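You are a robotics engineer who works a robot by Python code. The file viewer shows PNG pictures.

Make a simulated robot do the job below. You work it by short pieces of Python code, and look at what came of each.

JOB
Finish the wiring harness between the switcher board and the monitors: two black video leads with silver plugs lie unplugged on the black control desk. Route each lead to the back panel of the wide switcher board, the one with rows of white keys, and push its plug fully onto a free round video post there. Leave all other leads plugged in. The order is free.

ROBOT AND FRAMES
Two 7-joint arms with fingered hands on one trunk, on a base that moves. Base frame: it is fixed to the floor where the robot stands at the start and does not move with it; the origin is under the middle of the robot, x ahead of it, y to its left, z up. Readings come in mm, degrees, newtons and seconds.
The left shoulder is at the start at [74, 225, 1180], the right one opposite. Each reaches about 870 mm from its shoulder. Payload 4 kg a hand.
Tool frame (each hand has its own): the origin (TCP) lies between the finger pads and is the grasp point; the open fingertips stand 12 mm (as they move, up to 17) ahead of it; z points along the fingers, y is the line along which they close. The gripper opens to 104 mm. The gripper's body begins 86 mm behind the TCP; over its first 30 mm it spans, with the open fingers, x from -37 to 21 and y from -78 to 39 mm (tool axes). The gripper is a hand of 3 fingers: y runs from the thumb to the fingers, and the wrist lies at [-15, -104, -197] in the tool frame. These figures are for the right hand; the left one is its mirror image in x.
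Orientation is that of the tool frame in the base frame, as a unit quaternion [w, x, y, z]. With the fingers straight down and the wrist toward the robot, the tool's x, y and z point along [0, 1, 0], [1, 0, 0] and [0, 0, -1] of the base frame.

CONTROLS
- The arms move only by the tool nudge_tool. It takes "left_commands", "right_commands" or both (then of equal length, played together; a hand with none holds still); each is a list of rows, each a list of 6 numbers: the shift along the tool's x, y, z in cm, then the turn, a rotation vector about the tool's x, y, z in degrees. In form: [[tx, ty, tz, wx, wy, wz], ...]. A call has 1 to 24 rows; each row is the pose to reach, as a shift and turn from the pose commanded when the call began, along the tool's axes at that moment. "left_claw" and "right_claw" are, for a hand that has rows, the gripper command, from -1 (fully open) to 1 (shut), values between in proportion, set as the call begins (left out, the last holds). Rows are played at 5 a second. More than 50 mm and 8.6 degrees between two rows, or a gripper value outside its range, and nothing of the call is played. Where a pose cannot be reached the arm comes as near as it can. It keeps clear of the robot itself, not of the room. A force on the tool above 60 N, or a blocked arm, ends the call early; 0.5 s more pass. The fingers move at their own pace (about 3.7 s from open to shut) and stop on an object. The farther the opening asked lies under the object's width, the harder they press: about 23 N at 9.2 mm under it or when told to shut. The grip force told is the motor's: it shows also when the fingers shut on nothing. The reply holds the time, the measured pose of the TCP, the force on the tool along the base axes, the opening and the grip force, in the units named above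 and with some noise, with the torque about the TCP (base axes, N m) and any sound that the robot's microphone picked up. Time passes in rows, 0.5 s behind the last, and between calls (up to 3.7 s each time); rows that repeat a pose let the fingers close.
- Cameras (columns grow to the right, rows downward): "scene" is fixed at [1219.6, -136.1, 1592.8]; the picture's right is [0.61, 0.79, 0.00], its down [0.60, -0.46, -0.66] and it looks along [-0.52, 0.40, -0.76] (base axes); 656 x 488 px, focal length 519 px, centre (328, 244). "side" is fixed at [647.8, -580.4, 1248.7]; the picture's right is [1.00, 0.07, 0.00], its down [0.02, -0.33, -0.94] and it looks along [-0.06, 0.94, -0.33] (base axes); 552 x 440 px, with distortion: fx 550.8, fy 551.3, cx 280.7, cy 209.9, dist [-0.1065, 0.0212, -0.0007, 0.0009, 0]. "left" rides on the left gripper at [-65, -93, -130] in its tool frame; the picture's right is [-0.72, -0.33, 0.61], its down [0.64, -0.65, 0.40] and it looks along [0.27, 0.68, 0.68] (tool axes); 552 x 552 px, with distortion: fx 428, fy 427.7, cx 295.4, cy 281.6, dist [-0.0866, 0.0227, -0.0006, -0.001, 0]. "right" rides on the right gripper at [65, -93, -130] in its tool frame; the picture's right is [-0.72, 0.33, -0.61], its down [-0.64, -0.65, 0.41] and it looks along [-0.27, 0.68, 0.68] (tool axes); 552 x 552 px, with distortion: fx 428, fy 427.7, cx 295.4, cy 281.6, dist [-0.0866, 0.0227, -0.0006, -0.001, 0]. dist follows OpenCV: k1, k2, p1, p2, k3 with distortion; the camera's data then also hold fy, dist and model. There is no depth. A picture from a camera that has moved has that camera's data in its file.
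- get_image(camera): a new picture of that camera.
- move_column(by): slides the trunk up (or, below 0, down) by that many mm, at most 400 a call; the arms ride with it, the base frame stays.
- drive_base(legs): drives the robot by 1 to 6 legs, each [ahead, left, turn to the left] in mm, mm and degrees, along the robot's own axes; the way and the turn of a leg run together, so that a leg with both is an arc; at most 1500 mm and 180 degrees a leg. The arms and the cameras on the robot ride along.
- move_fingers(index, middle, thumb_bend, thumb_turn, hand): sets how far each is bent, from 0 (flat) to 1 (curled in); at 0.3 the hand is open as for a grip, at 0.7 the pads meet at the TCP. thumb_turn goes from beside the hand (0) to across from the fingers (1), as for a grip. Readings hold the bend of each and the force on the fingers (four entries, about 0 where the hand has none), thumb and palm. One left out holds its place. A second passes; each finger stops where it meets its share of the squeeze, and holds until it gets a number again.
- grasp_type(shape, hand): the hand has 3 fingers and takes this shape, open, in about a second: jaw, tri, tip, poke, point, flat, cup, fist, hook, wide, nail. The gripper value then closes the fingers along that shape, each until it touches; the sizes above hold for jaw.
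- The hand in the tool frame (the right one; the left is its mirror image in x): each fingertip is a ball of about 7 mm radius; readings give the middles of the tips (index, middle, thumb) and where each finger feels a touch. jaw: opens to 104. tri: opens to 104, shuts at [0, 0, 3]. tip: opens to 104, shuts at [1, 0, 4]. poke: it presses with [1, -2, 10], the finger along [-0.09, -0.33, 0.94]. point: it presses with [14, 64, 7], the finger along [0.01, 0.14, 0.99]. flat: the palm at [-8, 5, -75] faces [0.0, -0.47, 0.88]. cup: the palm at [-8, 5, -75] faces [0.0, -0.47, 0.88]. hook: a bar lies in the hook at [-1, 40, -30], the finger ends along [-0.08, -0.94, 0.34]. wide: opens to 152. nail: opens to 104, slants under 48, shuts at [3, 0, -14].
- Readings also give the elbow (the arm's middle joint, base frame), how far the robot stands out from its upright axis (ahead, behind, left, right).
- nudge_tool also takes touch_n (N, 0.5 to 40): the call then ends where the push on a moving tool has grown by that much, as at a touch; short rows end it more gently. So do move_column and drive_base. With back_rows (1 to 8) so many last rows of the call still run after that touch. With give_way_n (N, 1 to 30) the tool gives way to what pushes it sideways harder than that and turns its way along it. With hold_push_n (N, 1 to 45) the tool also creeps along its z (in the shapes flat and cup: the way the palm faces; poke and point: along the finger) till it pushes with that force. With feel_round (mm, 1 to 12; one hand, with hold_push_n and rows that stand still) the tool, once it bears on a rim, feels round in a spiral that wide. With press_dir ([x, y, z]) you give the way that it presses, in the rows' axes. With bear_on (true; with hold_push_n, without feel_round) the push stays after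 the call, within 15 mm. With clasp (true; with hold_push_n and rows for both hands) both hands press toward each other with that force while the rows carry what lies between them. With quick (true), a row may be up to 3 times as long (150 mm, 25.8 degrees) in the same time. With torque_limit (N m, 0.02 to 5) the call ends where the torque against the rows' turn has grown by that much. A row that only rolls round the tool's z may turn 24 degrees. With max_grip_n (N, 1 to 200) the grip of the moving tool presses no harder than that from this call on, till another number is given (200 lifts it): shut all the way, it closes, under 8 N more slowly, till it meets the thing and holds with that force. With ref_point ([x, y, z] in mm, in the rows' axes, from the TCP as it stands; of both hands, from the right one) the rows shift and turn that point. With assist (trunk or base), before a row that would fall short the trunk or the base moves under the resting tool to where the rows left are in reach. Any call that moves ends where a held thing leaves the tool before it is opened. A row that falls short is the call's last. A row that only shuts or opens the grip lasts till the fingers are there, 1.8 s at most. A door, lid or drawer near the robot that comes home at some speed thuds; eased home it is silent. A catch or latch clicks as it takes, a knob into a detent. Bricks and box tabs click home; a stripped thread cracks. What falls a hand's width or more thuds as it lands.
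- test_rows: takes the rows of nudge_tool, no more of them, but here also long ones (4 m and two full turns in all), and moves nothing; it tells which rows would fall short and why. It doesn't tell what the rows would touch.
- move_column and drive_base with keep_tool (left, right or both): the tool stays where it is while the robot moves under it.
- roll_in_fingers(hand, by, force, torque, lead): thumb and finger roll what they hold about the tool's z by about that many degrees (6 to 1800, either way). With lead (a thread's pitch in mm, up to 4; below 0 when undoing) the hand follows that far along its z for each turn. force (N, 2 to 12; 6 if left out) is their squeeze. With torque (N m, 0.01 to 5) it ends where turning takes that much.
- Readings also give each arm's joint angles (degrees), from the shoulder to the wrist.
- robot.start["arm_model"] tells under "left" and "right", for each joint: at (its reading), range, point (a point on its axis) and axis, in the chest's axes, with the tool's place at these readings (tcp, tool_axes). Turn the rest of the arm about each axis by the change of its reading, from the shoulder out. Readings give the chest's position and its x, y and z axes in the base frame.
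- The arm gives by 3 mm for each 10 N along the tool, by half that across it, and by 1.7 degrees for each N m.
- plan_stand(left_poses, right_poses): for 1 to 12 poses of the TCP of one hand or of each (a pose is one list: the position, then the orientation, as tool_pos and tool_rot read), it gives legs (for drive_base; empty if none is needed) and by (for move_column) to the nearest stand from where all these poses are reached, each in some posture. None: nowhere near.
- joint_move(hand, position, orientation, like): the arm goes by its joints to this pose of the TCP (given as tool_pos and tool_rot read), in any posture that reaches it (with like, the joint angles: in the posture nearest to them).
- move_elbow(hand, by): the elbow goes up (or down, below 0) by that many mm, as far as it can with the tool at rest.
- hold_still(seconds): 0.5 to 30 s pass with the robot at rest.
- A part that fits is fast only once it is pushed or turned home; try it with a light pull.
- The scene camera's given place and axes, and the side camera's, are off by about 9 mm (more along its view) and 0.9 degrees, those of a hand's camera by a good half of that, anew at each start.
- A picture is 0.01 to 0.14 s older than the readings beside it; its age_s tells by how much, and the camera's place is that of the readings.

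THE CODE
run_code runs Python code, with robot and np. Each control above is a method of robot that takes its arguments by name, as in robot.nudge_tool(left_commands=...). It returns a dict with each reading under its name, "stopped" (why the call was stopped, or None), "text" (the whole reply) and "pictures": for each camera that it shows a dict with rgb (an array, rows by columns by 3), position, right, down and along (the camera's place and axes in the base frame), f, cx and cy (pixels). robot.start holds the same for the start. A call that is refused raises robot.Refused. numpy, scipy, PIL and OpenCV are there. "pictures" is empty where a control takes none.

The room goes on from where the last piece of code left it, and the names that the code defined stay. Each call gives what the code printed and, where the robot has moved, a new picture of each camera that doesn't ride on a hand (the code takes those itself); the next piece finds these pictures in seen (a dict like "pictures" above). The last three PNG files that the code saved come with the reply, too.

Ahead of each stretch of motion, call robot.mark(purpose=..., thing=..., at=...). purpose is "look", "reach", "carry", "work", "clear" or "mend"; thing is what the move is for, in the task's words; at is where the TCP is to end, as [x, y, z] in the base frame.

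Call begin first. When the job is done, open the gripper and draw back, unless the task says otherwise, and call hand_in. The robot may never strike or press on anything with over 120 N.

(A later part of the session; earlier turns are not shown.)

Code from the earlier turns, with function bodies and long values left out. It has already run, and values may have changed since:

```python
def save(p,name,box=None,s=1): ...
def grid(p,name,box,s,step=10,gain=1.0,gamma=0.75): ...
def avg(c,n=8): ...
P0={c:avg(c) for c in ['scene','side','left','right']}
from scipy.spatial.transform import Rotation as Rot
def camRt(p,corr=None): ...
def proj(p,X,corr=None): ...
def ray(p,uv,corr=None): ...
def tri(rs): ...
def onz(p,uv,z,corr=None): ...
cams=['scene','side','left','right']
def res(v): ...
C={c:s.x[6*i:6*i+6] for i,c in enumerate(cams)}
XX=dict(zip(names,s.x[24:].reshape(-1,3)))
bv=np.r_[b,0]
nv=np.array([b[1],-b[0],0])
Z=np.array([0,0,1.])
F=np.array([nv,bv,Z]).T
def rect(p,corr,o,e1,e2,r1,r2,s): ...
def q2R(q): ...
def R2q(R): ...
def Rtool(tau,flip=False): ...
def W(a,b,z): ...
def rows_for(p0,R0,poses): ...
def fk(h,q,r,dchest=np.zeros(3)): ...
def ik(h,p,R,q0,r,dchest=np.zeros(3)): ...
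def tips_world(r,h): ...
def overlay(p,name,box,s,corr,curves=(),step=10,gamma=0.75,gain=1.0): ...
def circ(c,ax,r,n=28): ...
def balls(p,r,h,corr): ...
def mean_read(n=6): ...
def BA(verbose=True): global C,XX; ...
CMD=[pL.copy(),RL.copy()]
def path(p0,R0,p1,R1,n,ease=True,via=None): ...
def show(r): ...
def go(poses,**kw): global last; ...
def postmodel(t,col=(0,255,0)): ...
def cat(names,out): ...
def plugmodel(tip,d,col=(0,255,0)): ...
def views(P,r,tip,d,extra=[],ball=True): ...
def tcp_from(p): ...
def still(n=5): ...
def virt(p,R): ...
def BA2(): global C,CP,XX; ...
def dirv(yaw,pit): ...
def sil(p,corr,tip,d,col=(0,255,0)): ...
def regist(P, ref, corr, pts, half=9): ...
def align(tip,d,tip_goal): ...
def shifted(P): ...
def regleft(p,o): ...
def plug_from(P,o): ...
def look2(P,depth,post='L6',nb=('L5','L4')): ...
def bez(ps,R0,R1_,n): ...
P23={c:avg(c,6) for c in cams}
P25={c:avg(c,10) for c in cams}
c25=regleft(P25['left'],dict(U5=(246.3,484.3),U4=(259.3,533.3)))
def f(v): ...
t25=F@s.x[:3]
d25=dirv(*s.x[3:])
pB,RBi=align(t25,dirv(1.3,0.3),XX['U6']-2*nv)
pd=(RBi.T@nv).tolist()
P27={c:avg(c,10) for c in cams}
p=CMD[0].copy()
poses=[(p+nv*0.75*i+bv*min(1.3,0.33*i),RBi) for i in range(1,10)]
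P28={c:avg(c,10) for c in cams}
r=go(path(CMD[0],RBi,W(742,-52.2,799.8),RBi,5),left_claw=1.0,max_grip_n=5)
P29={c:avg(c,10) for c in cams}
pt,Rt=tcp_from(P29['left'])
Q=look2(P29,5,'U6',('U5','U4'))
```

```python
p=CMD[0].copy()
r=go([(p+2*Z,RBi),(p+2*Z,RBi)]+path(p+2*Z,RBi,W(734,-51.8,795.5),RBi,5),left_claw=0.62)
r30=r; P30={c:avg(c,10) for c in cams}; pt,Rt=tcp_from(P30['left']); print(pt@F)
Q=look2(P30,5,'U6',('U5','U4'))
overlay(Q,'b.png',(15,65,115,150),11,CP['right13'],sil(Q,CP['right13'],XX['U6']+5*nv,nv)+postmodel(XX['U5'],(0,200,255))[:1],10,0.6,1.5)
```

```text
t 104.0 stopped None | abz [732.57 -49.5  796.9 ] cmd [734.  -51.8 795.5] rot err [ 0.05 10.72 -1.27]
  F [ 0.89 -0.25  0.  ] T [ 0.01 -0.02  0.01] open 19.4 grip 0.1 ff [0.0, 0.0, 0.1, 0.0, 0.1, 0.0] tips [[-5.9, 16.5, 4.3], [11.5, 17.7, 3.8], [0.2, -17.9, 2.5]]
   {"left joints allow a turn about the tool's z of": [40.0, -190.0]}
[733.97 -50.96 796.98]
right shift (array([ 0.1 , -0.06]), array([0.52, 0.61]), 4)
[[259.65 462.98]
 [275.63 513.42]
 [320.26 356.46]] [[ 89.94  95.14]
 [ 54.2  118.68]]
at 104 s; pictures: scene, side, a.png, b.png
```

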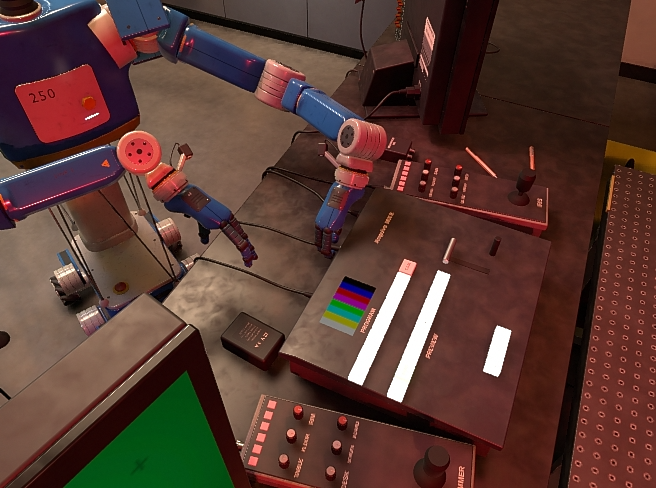

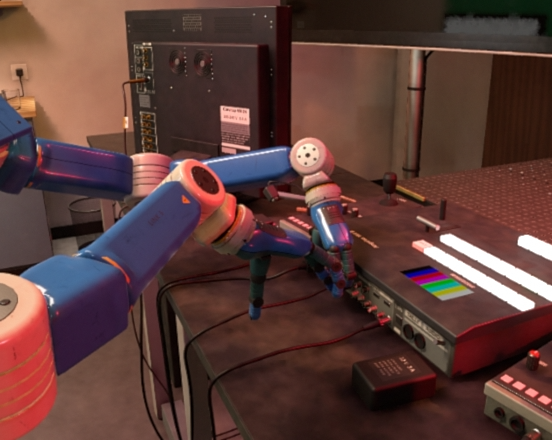

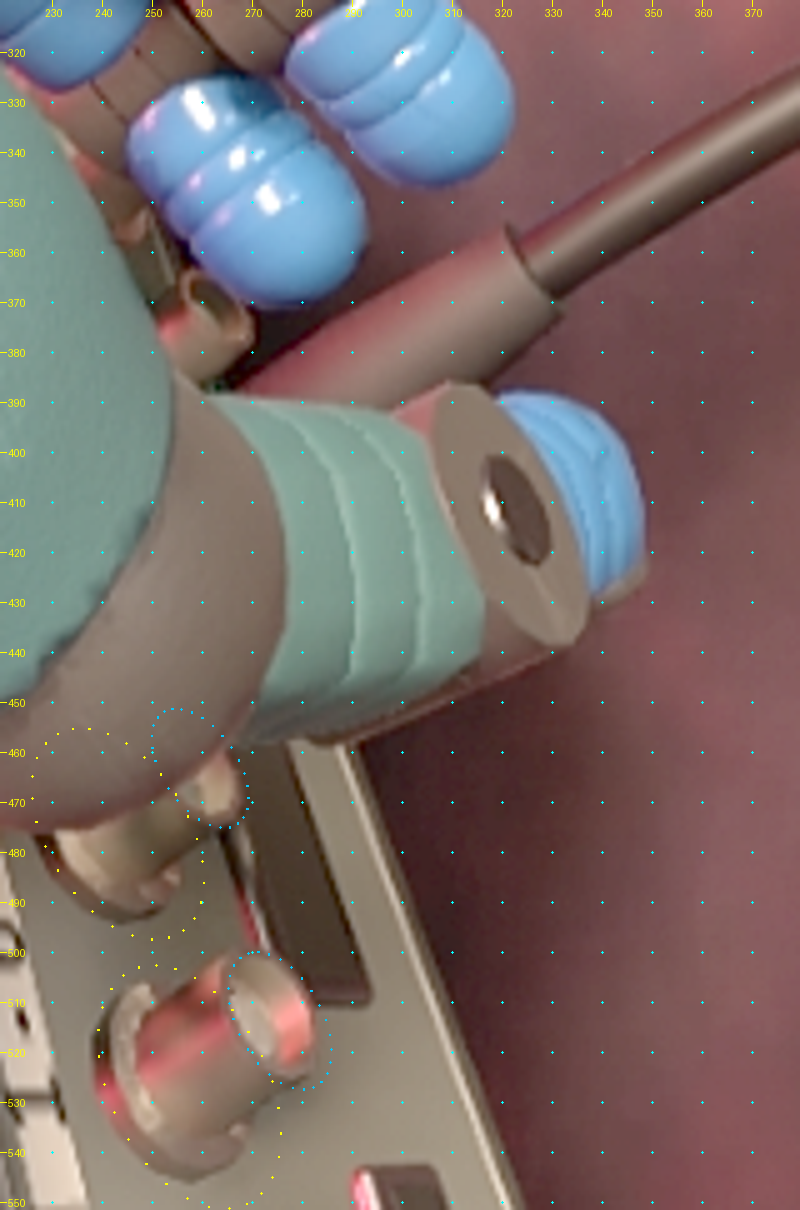

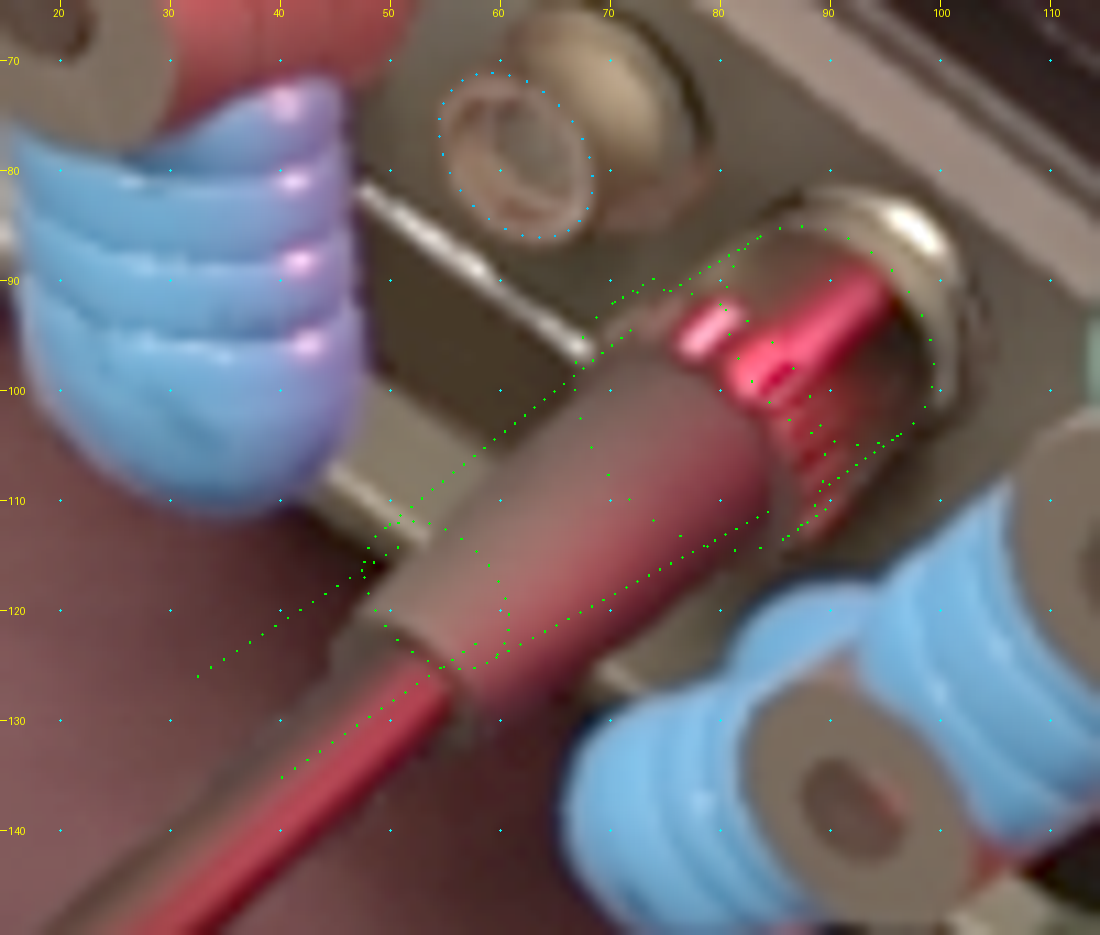

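```python
c30=regleft(P30['left'],dict(U5=(258.3,463.3),U4=(273.8,512.8)))
e30,err=tri([ray(P30['left'],(326.3,363.7),c30),ray(Q,(51.2,126.5),CP['right13'])]); print('boot end',e30@F,err)
piv=XX['U6']+3*nv; d30=(piv-e30)/np.linalg.norm(piv-e30); t30=e30+46*d30; print(d30@F,t30@F)
def tcp_reg(p,c):
    Rc,tc=camRt(p,c); R0,t0=camRt(p,C['left']); pt,Rt=tcp_from(p); return Rc@R0.T@(pt-t0)+tc
tc30=tcp_reg(P30['left'],c30); tc25=tcp_reg(P25['left'],c25)
print('tcp now',tc30@F,'good grip: tcp-axis',(tc25-(t25-33*d25))@F)
ax=np.cross(nv,d30); dR=Rot.from_rotvec(ax).as_matrix(); R2=Rtool(2.5)
offs=CMD[0]-tc30
gz=((tc25-(t25-33*d25))@F)[2]-1.3
pg=t30+dR@W(-37,-0.8,gz); ps=piv+dR.T@(pg-piv); print(pg@F,ps@F,offs@F)
r=go(path(CMD[0],CMD[1],pg+offs,dR@R2,4))
r=go([(CMD[0].copy(),CMD[1].copy())]*6,left_claw=1.0,max_grip_n=6)
r31=r; P31={c:avg(c,8) for c in cams}
Q=look2(P31,5,'U6',('U5','U4'))
overlay(Q,'b.png',(15,65,115,150),11,CP['right13'],sil(Q,CP['right13'],t30,d30),10,0.6,1.5)
```

```text
boot end [726.73 -50.82 788.39] [np.float64(0.2072447283644711), np.float64(0.2072447283642888)]
[0.99 0.   0.16] [772.13 -50.8  795.81]
tcp now [733.38 -50.58 796.93] good grip: tcp-axis [-0.26 -1.92  6.21]
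[734.82 -51.61 794.71] [735.17 -51.6  800.27] [ 0.62 -1.22 -1.43]
t 105.1 stopped None | abz [735.49 -50.82 794.5 ] cmd [735.44 -52.83 793.28] rot err [-0.04  0.53  0.18]
  F [-0.26  0.36  1.3 ] T [-0.01  0.    0.02] open 19.4 grip 0.0 ff [0.1, 0.0, 0.1, 0.1, 0.0, 0.1] tips [[-5.9, 16.5, 4.3], [11.5, 17.7, 3.8], [0.2, -17.9, 2.5]]
   {"left joints allow a turn about the tool's z of": [70.0, -220.0]}
t 107.0 stopped None | abz [735.45 -50.69 794.6 ] cmd [735.44 -52.83 793.28] rot err [0.25 0.22 0.1 ]
  F [-0.4  0.1 -0.2] T [0.03 0.02 0.05] open 5.9 grip 6.4 ff [3.9, 1.5, 0.0, 0.1, 5.8, 0.1] tips [[-6.1, 7.5, 3.7], [11.3, 10.5, 3.6], [-1.0, -12.5, 3.1]]
   {'left_mean force': [-0.3, -0.21, 0.2], 'left_touch': [[-5.2, 2.8, 4.3], [11.9, 4.0, 4.2], [-0.2, -7.3, 4.6]], 'right_mean force': [0.14, -0.06, 0.02], "left joints allow a turn about the tool's z of": [70.0, -220.0]}
right shift (array([0.34, 0.09]), array([0.63, 0.69]), 4)
[[262.72 462.81]
 [277.97 513.23]
 [310.76 354.27]] [[ 90.18  95.3 ]
 [ 54.44 118.83]]
at 107 s; pictures: scene, side, a.png, b.png
```

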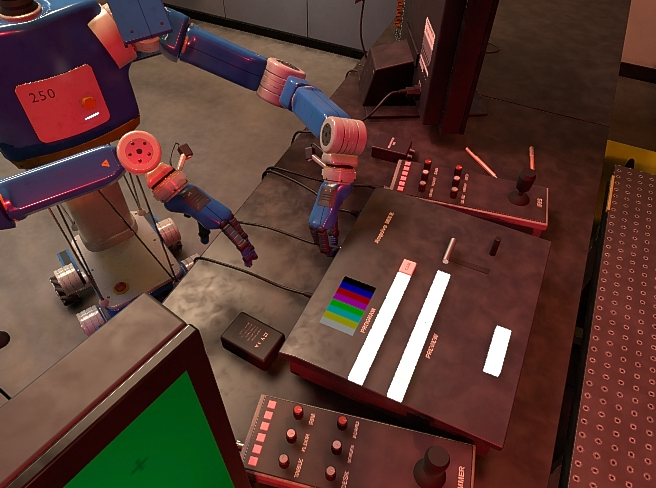

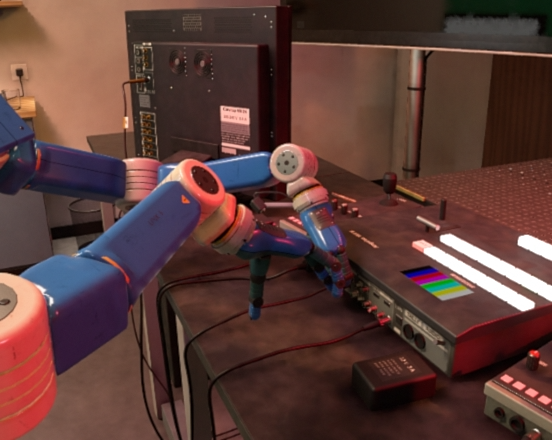

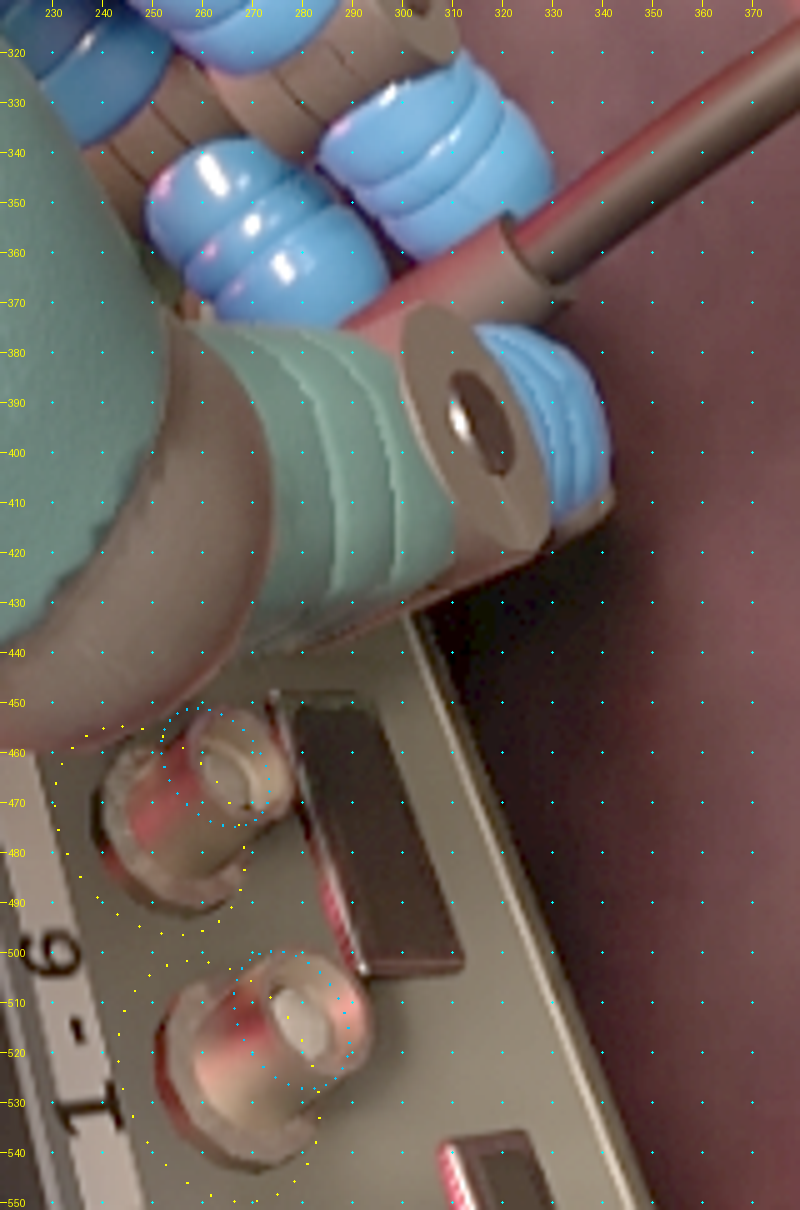

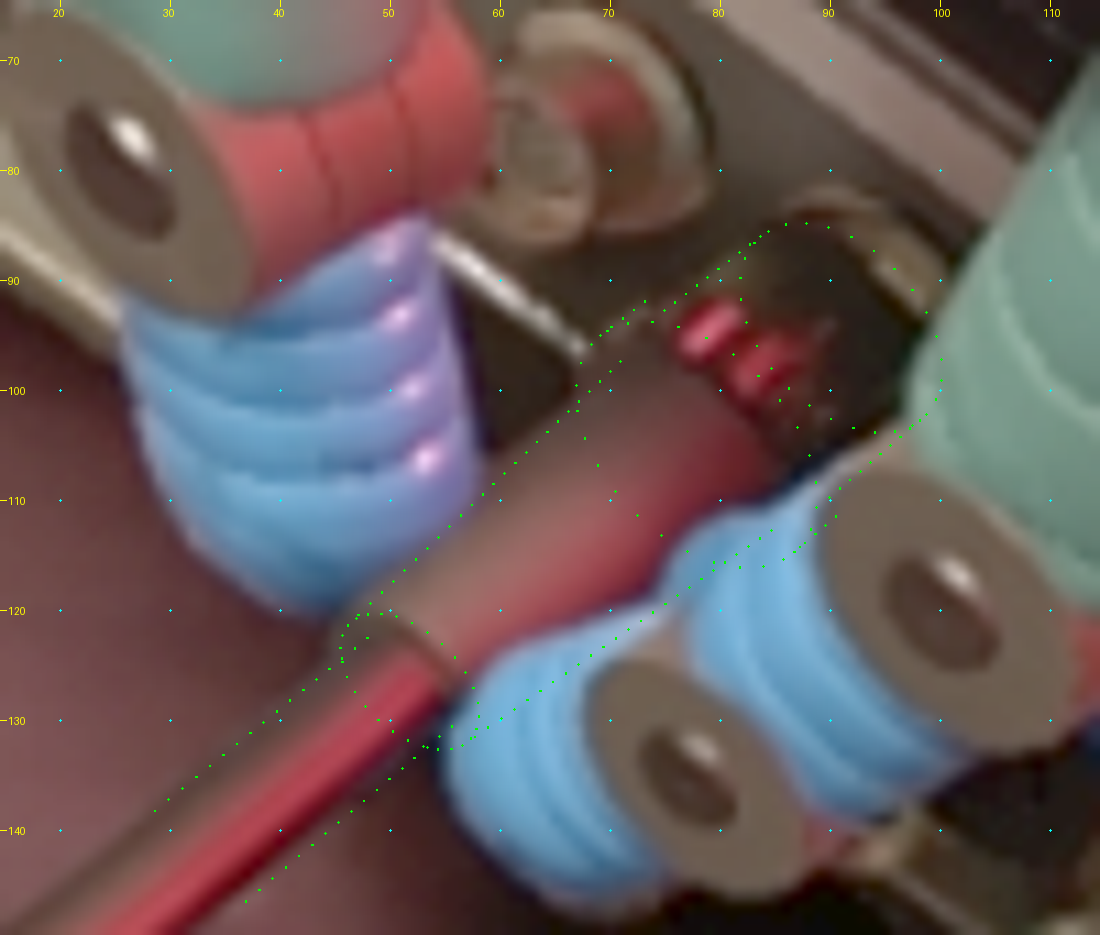

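```python
robot.mark(purpose='work',thing='second plug, straightening it and pushing it home',at=W(741,-51.6,800).tolist())
r=go(path(CMD[0],CMD[1],ps+offs+2*nv,R2,7),left_claw=1.0,max_grip_n=14)
r32=r; P32={c:avg(c,8) for c in cams}
Q=look2(P32,5.7,'U6',('U5','U4'))
overlay(Q,'b.png',(15,65,115,150),11,CP['right13'],sil(Q,CP['right13'],XX['U6']+5.7*nv,nv),10,0.6,1.5)
```

```text
t 108.9 stopped None | abz [735.43 -51.58 799.2 ] cmd [737.79 -52.82 798.84] rot err [-0.02  9.53 -0.07]
  F [-5.71  0.77 -0.8 ] T [-0.04  0.02  0.02] open 5.0 grip 13.7 ff [8.3, 4.3, 0.0, 0.1, 13.3, 0.1] tips [[-6.1, 7.5, 3.7], [9.8, 8.9, 3.6], [-1.5, -11.2, 3.1]]
   {'left_touch': [[-6.4, 3.1, 4.7], [11.1, 4.4, 3.5], [-1.0, -6.0, 3.9]], "left joints allow a turn about the tool's z of": [40.0, -190.0]}
right shift (array([-0.03, -0.05]), array([0.51, 0.6 ]), 5)
[[269.06 463.65]
 [285.01 514.59]
 [328.31 358.76]] [[ 90.29  94.84]
 [ 54.68 118.28]]
at 109 s; pictures: scene, side, a.png, b.png
```

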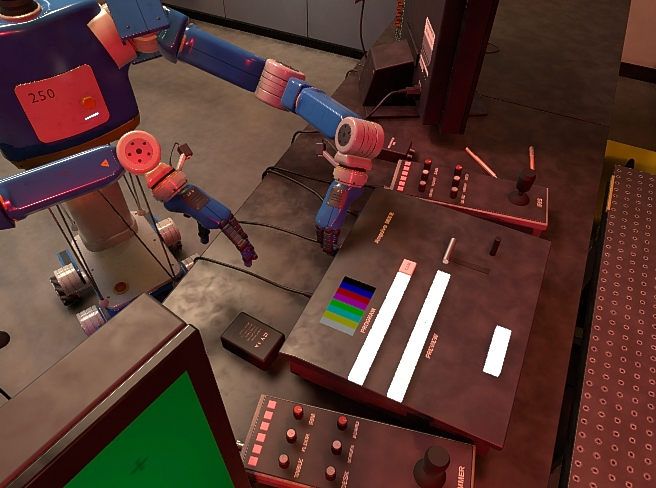

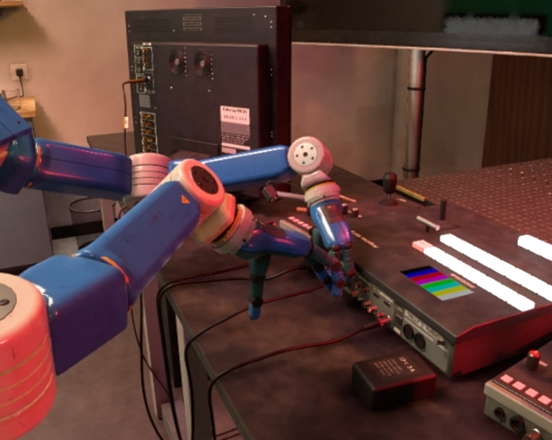

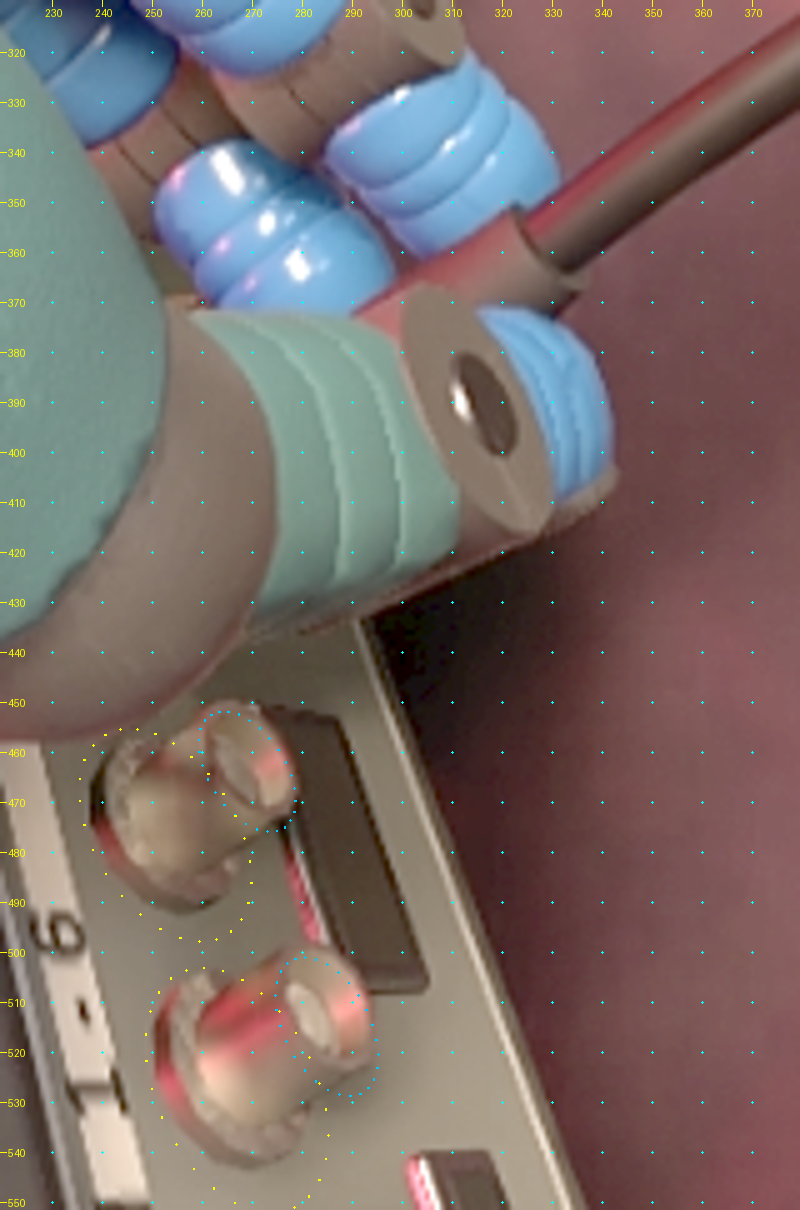

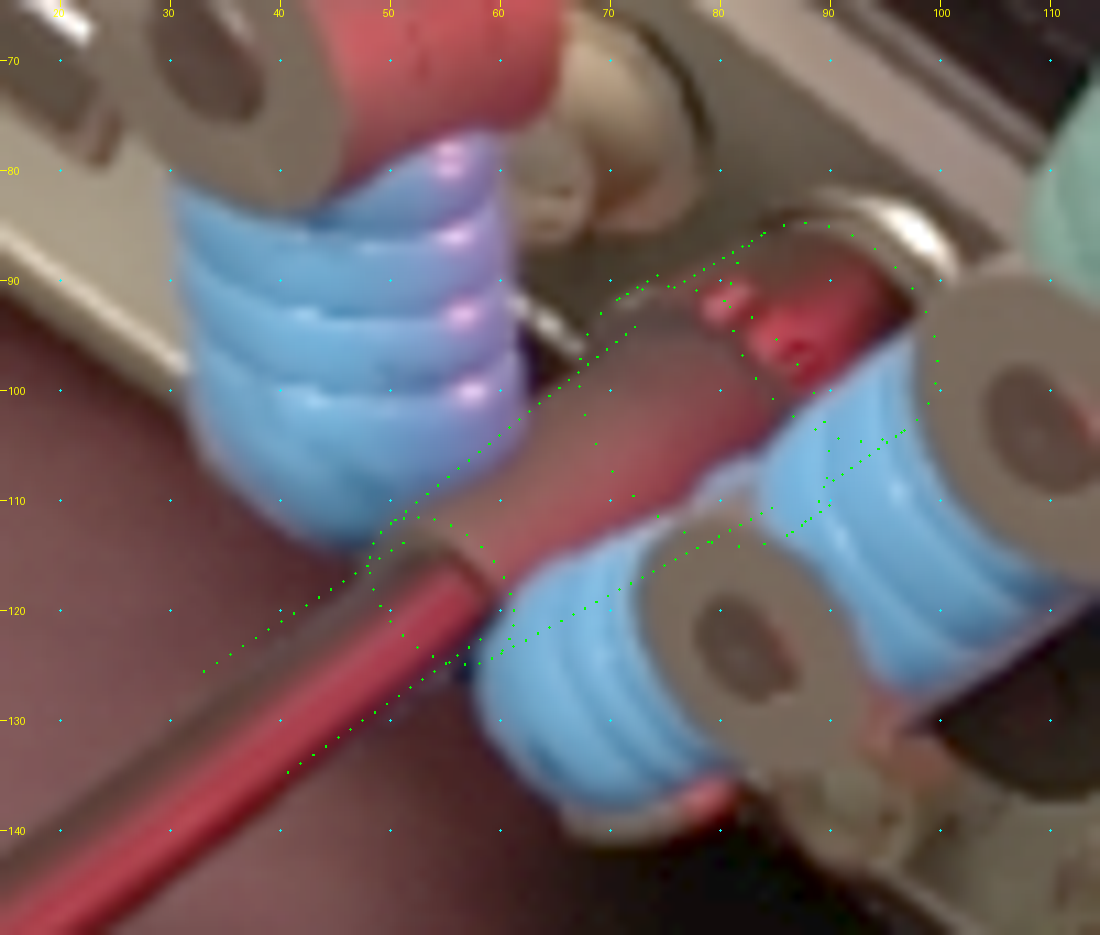

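```python
p=CMD[0].copy()
poses=[(p,R2)]*2+[(p+(11*nv+0.8*bv-0.6*Z)*i/7,R2) for i in range(1,8)]
r=go(poses,left_claw=1.0,max_grip_n=23)
r33=r; P33={c:avg(c,8) for c in cams}
Q=look2(P33,8,'U6',('U5','U4'))
overlay(Q,'b.png',(15,65,115,150),11,CP['right13'],sil(Q,CP['right13'],XX['U6']+8*nv,nv),10,0.6,1.5)
```

```text
t 111.1 stopped None | abz [742.34 -54.12 800.7 ] cmd [748.79 -52.02 798.24] rot err [-0.01  9.89 -0.43]
  F [-14.43  -0.94   0.1 ] T [-0.03  0.06  0.  ] open 1.9 grip 22.7 ff [16.5, 7.2, 0.0, 0.0, 22.2, 0.0] tips [[-8.3, 8.1, 5.4], [10.8, 7.5, 4.4], [-6.2, -10.2, 2.9]]
   {'left_touch': [[-8.2, 3.6, 4.9], [11.0, 2.9, 4.4], [-4.5, -6.4, 4.5]], "left joints allow a turn about the tool's z of": [30.0, -190.0]}
right shift (array([-0.9 , -0.27]), array([0.58, 0.71]), 4)
[[285.38 456.34]
 [302.87 507.04]
 [340.55 354.26]] [[ 90.98  93.61]
 [ 55.81 116.74]]
at 111 s; pictures: scene, side, a.png, b.png
```

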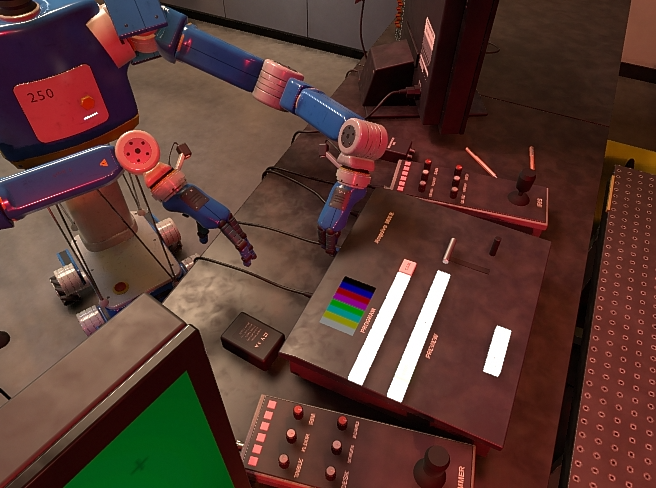

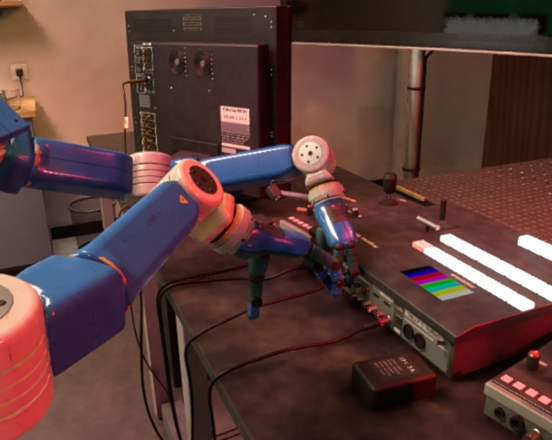

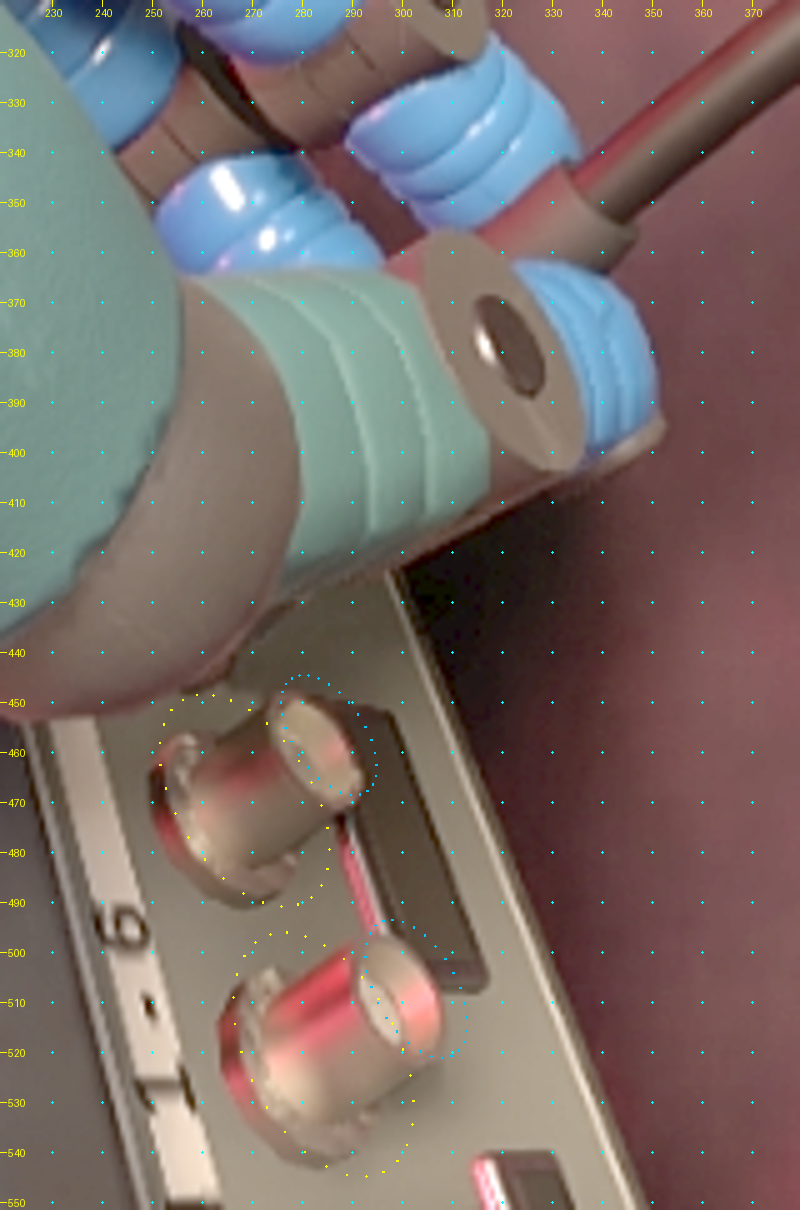

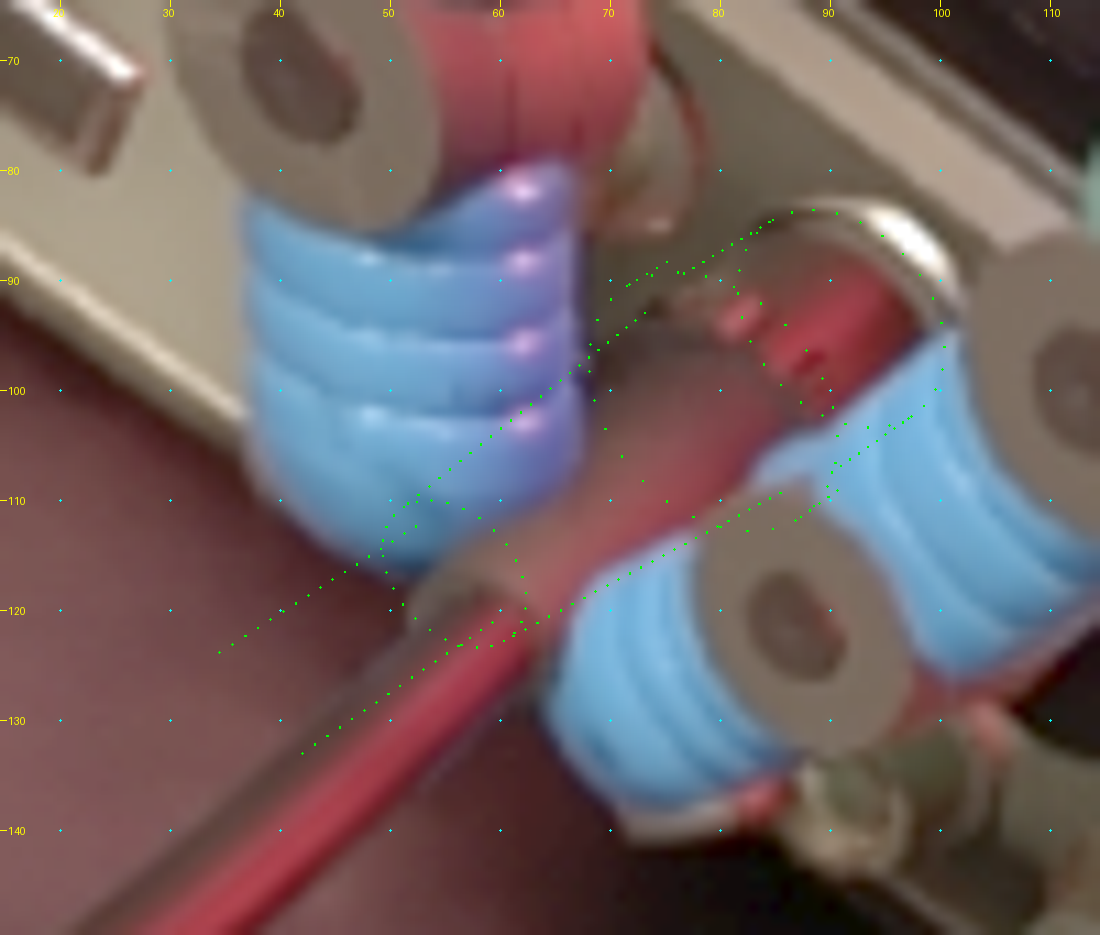

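```python
p=CMD[0].copy()
poses=[(p+bv*min(4.0,1.2*i)+nv*max(0,1.2*(i-2)),R2) for i in range(1,8)]
r=go(poses)
r34=r; P34={c:avg(c,8) for c in cams}
Q=look2(P34,8,'U6',('U5','U4'))
overlay(Q,'b.png',(15,65,115,150),11,CP['right13'],sil(Q,CP['right13'],XX['U6']+8*nv,nv),10,0.6,1.5)
```

```text
t 112.7 stopped None | abz [745.91 -50.81 801.2 ] cmd [754.79 -48.02 798.24] rot err [-0.12  9.8  -0.7 ]
  F [-17.81  -3.68   0.5 ] T [-0.01  0.05 -0.03] open 1.2 grip 22.8 ff [16.7, 10.8, 0.0, 0.1, 22.5, 0.0] tips [[-8.1, 7.8, 4.9], [9.5, 8.9, 4.0], [-6.2, -10.2, 2.9]]
   {'left_touch': [[-8.6, 4.0, 5.1], [10.7, 5.5, 4.3], [-5.9, -4.8, 4.0]], "left joints allow a turn about the tool's z of": [30.0, -180.0], 'heard': 'snap'}
right shift (array([-1.8 , -0.58]), array([0.67, 0.77]), 4)
[[292.87 446.12]
 [311.03 495.68]
 [347.46 344.3 ]] [[ 90.08  93.29]
 [ 54.91 116.43]]
at 113 s; pictures: scene, side, a.png, b.png
```

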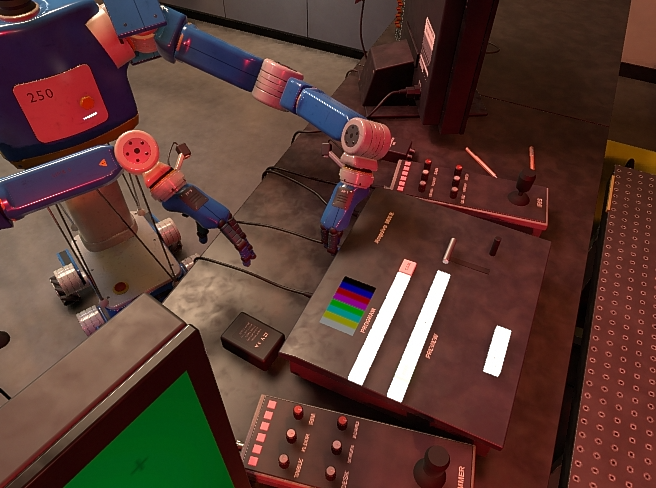

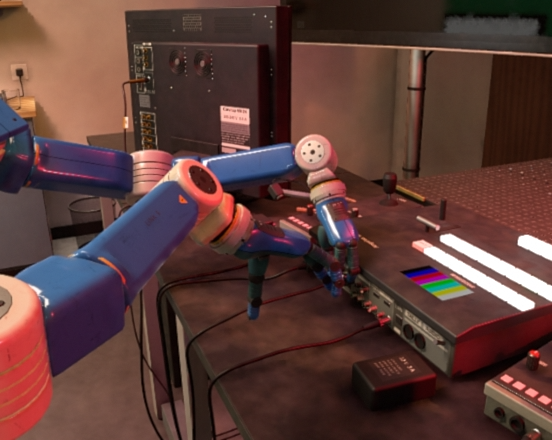

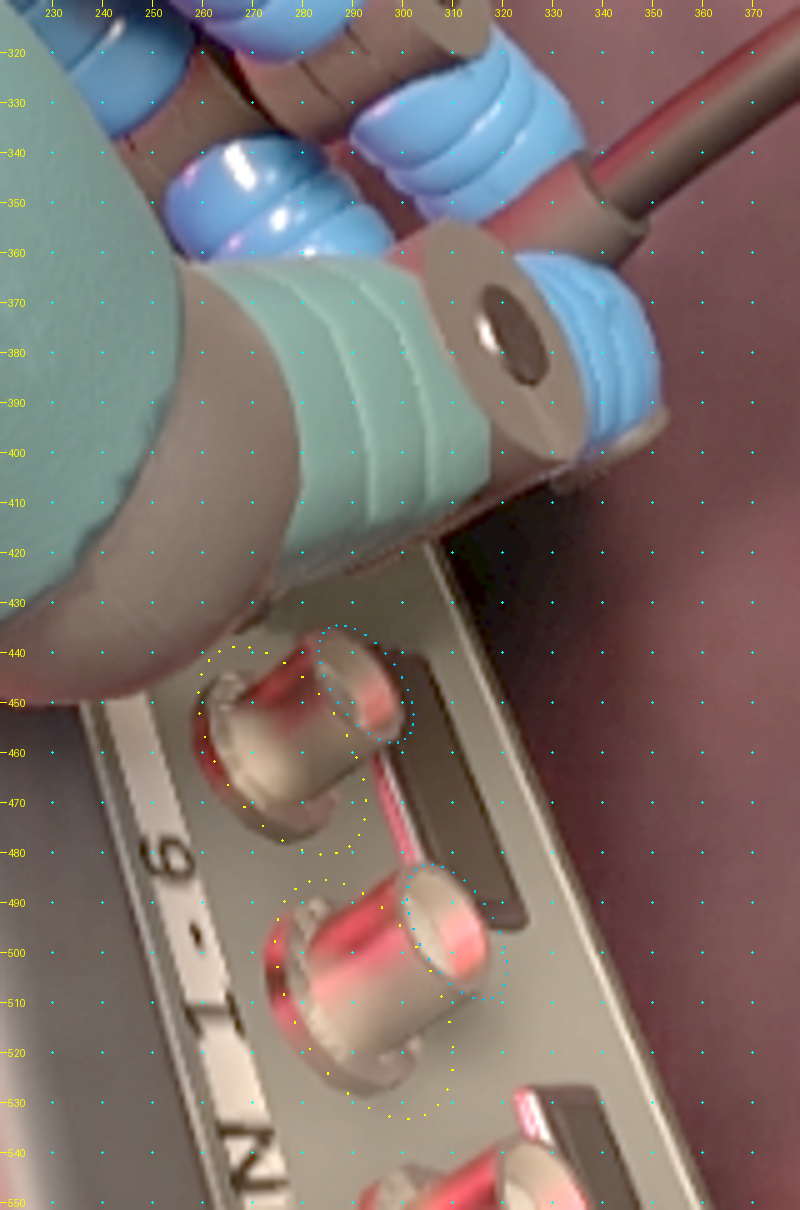

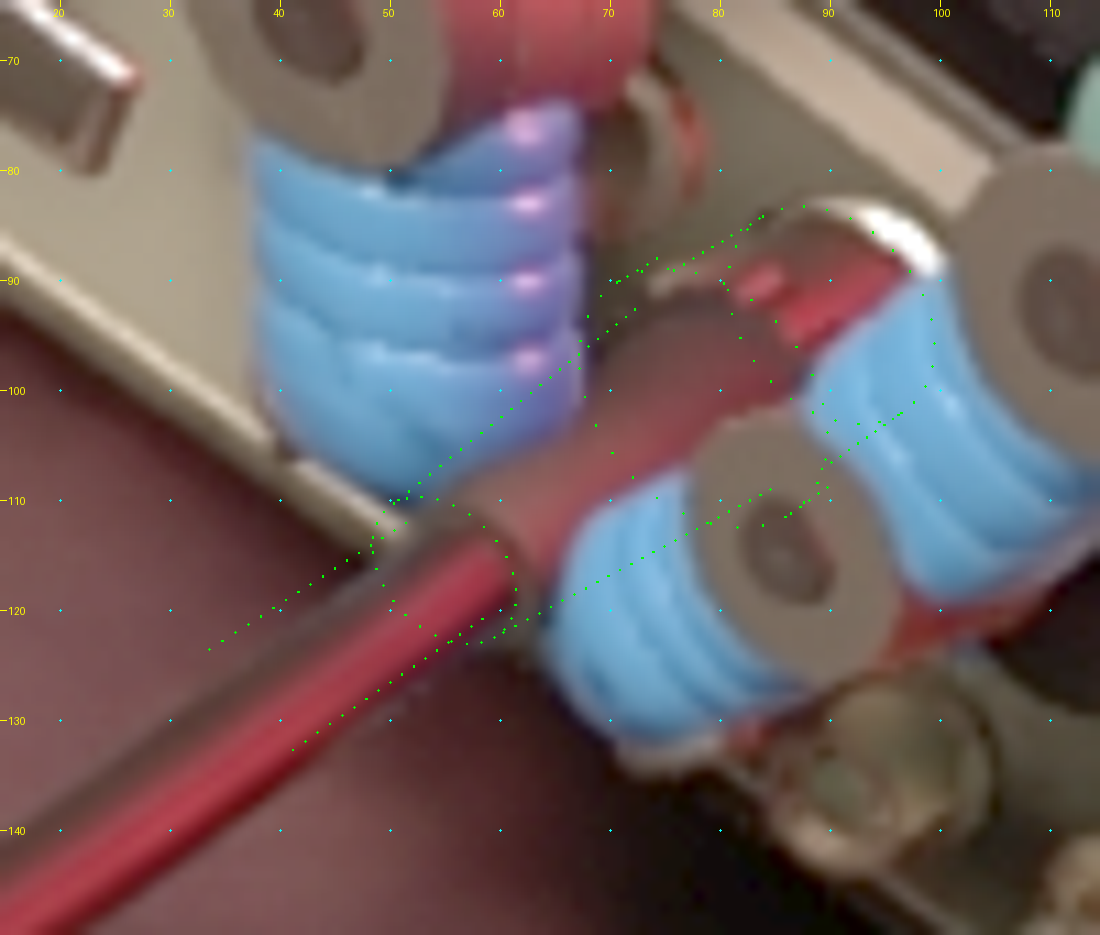

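```python
robot.mark(purpose='work',thing='second plug, light pull to check that it holds',at=W(739.5,-51.5,800).tolist())
r=go(path(CMD[0],R2,W(740.5,-52,798.2),R2,7)+[(W(740.5,-52,798.2),R2)],left_claw=1.0,max_grip_n=10)
fa=np.array(r['left_mean force'])@nv; print(fa)
if fa<2.8 and r['stopped'] is None:
    p=CMD[0]-nv*min(4.0,(4-fa)*0.65)
    r=go(path(CMD[0],R2,p,R2,3)+[(p,R2)]*2); print(np.array(r['left_mean force'])@F)
r35=r; P35={c:avg(c,8) for c in cams}
Q=look2(P35,9,'U6',('U5','U4'))
overlay(Q,'b.png',(15,65,115,150),11,CP['right13'],sil(Q,CP['right13'],XX['U6']+9*nv,nv),10,0.6,1.5)
```

```text
t 114.4 stopped None | abz [743.8  -51.38 800.9 ] cmd [740.5 -52.  798.2] rot err [-0.24  9.11 -0.09]
  F [ 3.12 -2.45  3.4 ] T [-0.01 -0.05 -0.01] open 2.0 grip 9.4 ff [8.1, 4.5, 0.0, 0.0, 11.1, 0.0] tips [[-6.5, 8.7, 5.4], [11.3, 9.6, 4.9], [-4.0, -10.7, 2.9]]
   {'left_touch': [[-6.0, 3.9, 5.3], [11.3, 4.5, 5.1], [-3.5, -6.4, 4.6]], "left joints allow a turn about the tool's z of": [40.0, -190.0]}
Traceback (most recent call last):
  File "code55", line 4, in <module>
    fa=np.array(r['left_mean force'])@nv; print(fa)
                ~^^^^^^^^^^^^^^^^^^^
KeyError: 'left_mean force'
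at 114 s; pictures: scene, side
```

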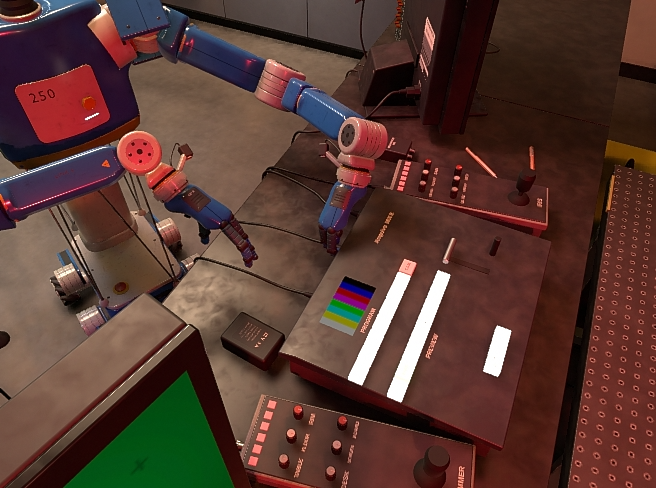

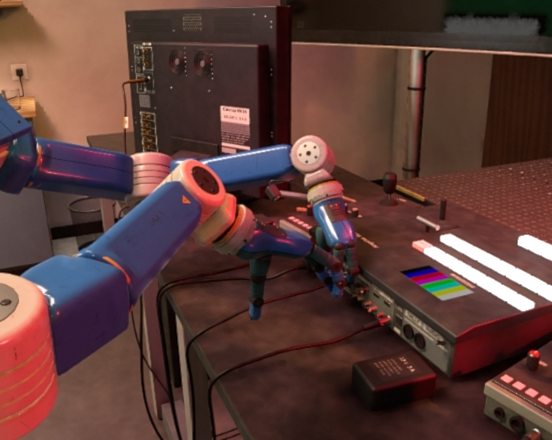

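```python
r35=r; P35={c:avg(c,8) for c in cams}
Q=look2(P35,9,'U6',('U5','U4'))
overlay(Q,'b.png',(15,65,115,150),11,CP['right13'],sil(Q,CP['right13'],XX['U6']+9*nv,nv),10,0.6,1.5)
grid(P0['side'],'c1.png',(280,0,552,70),2,20,1.5,0.6);grid(P23['side'],'c2.png',(280,0,552,70),2,20,1.5,0.6);grid(P35['side'],'c3.png',(280,0,552,70),2,20,1.5,0.6)
cat(['c1.png','c2.png','c3.png'],'c.png')
```

```text
right shift (array([ 0.4 , -0.07]), array([0.55, 0.67]), 4)
[[284.09 448.74]
 [301.08 498.64]
 [336.66 349.01]] [[ 92.96  93.37]
 [ 57.98 116.36]]
at 114 s; pictures: a.png, b.png, c.png
```

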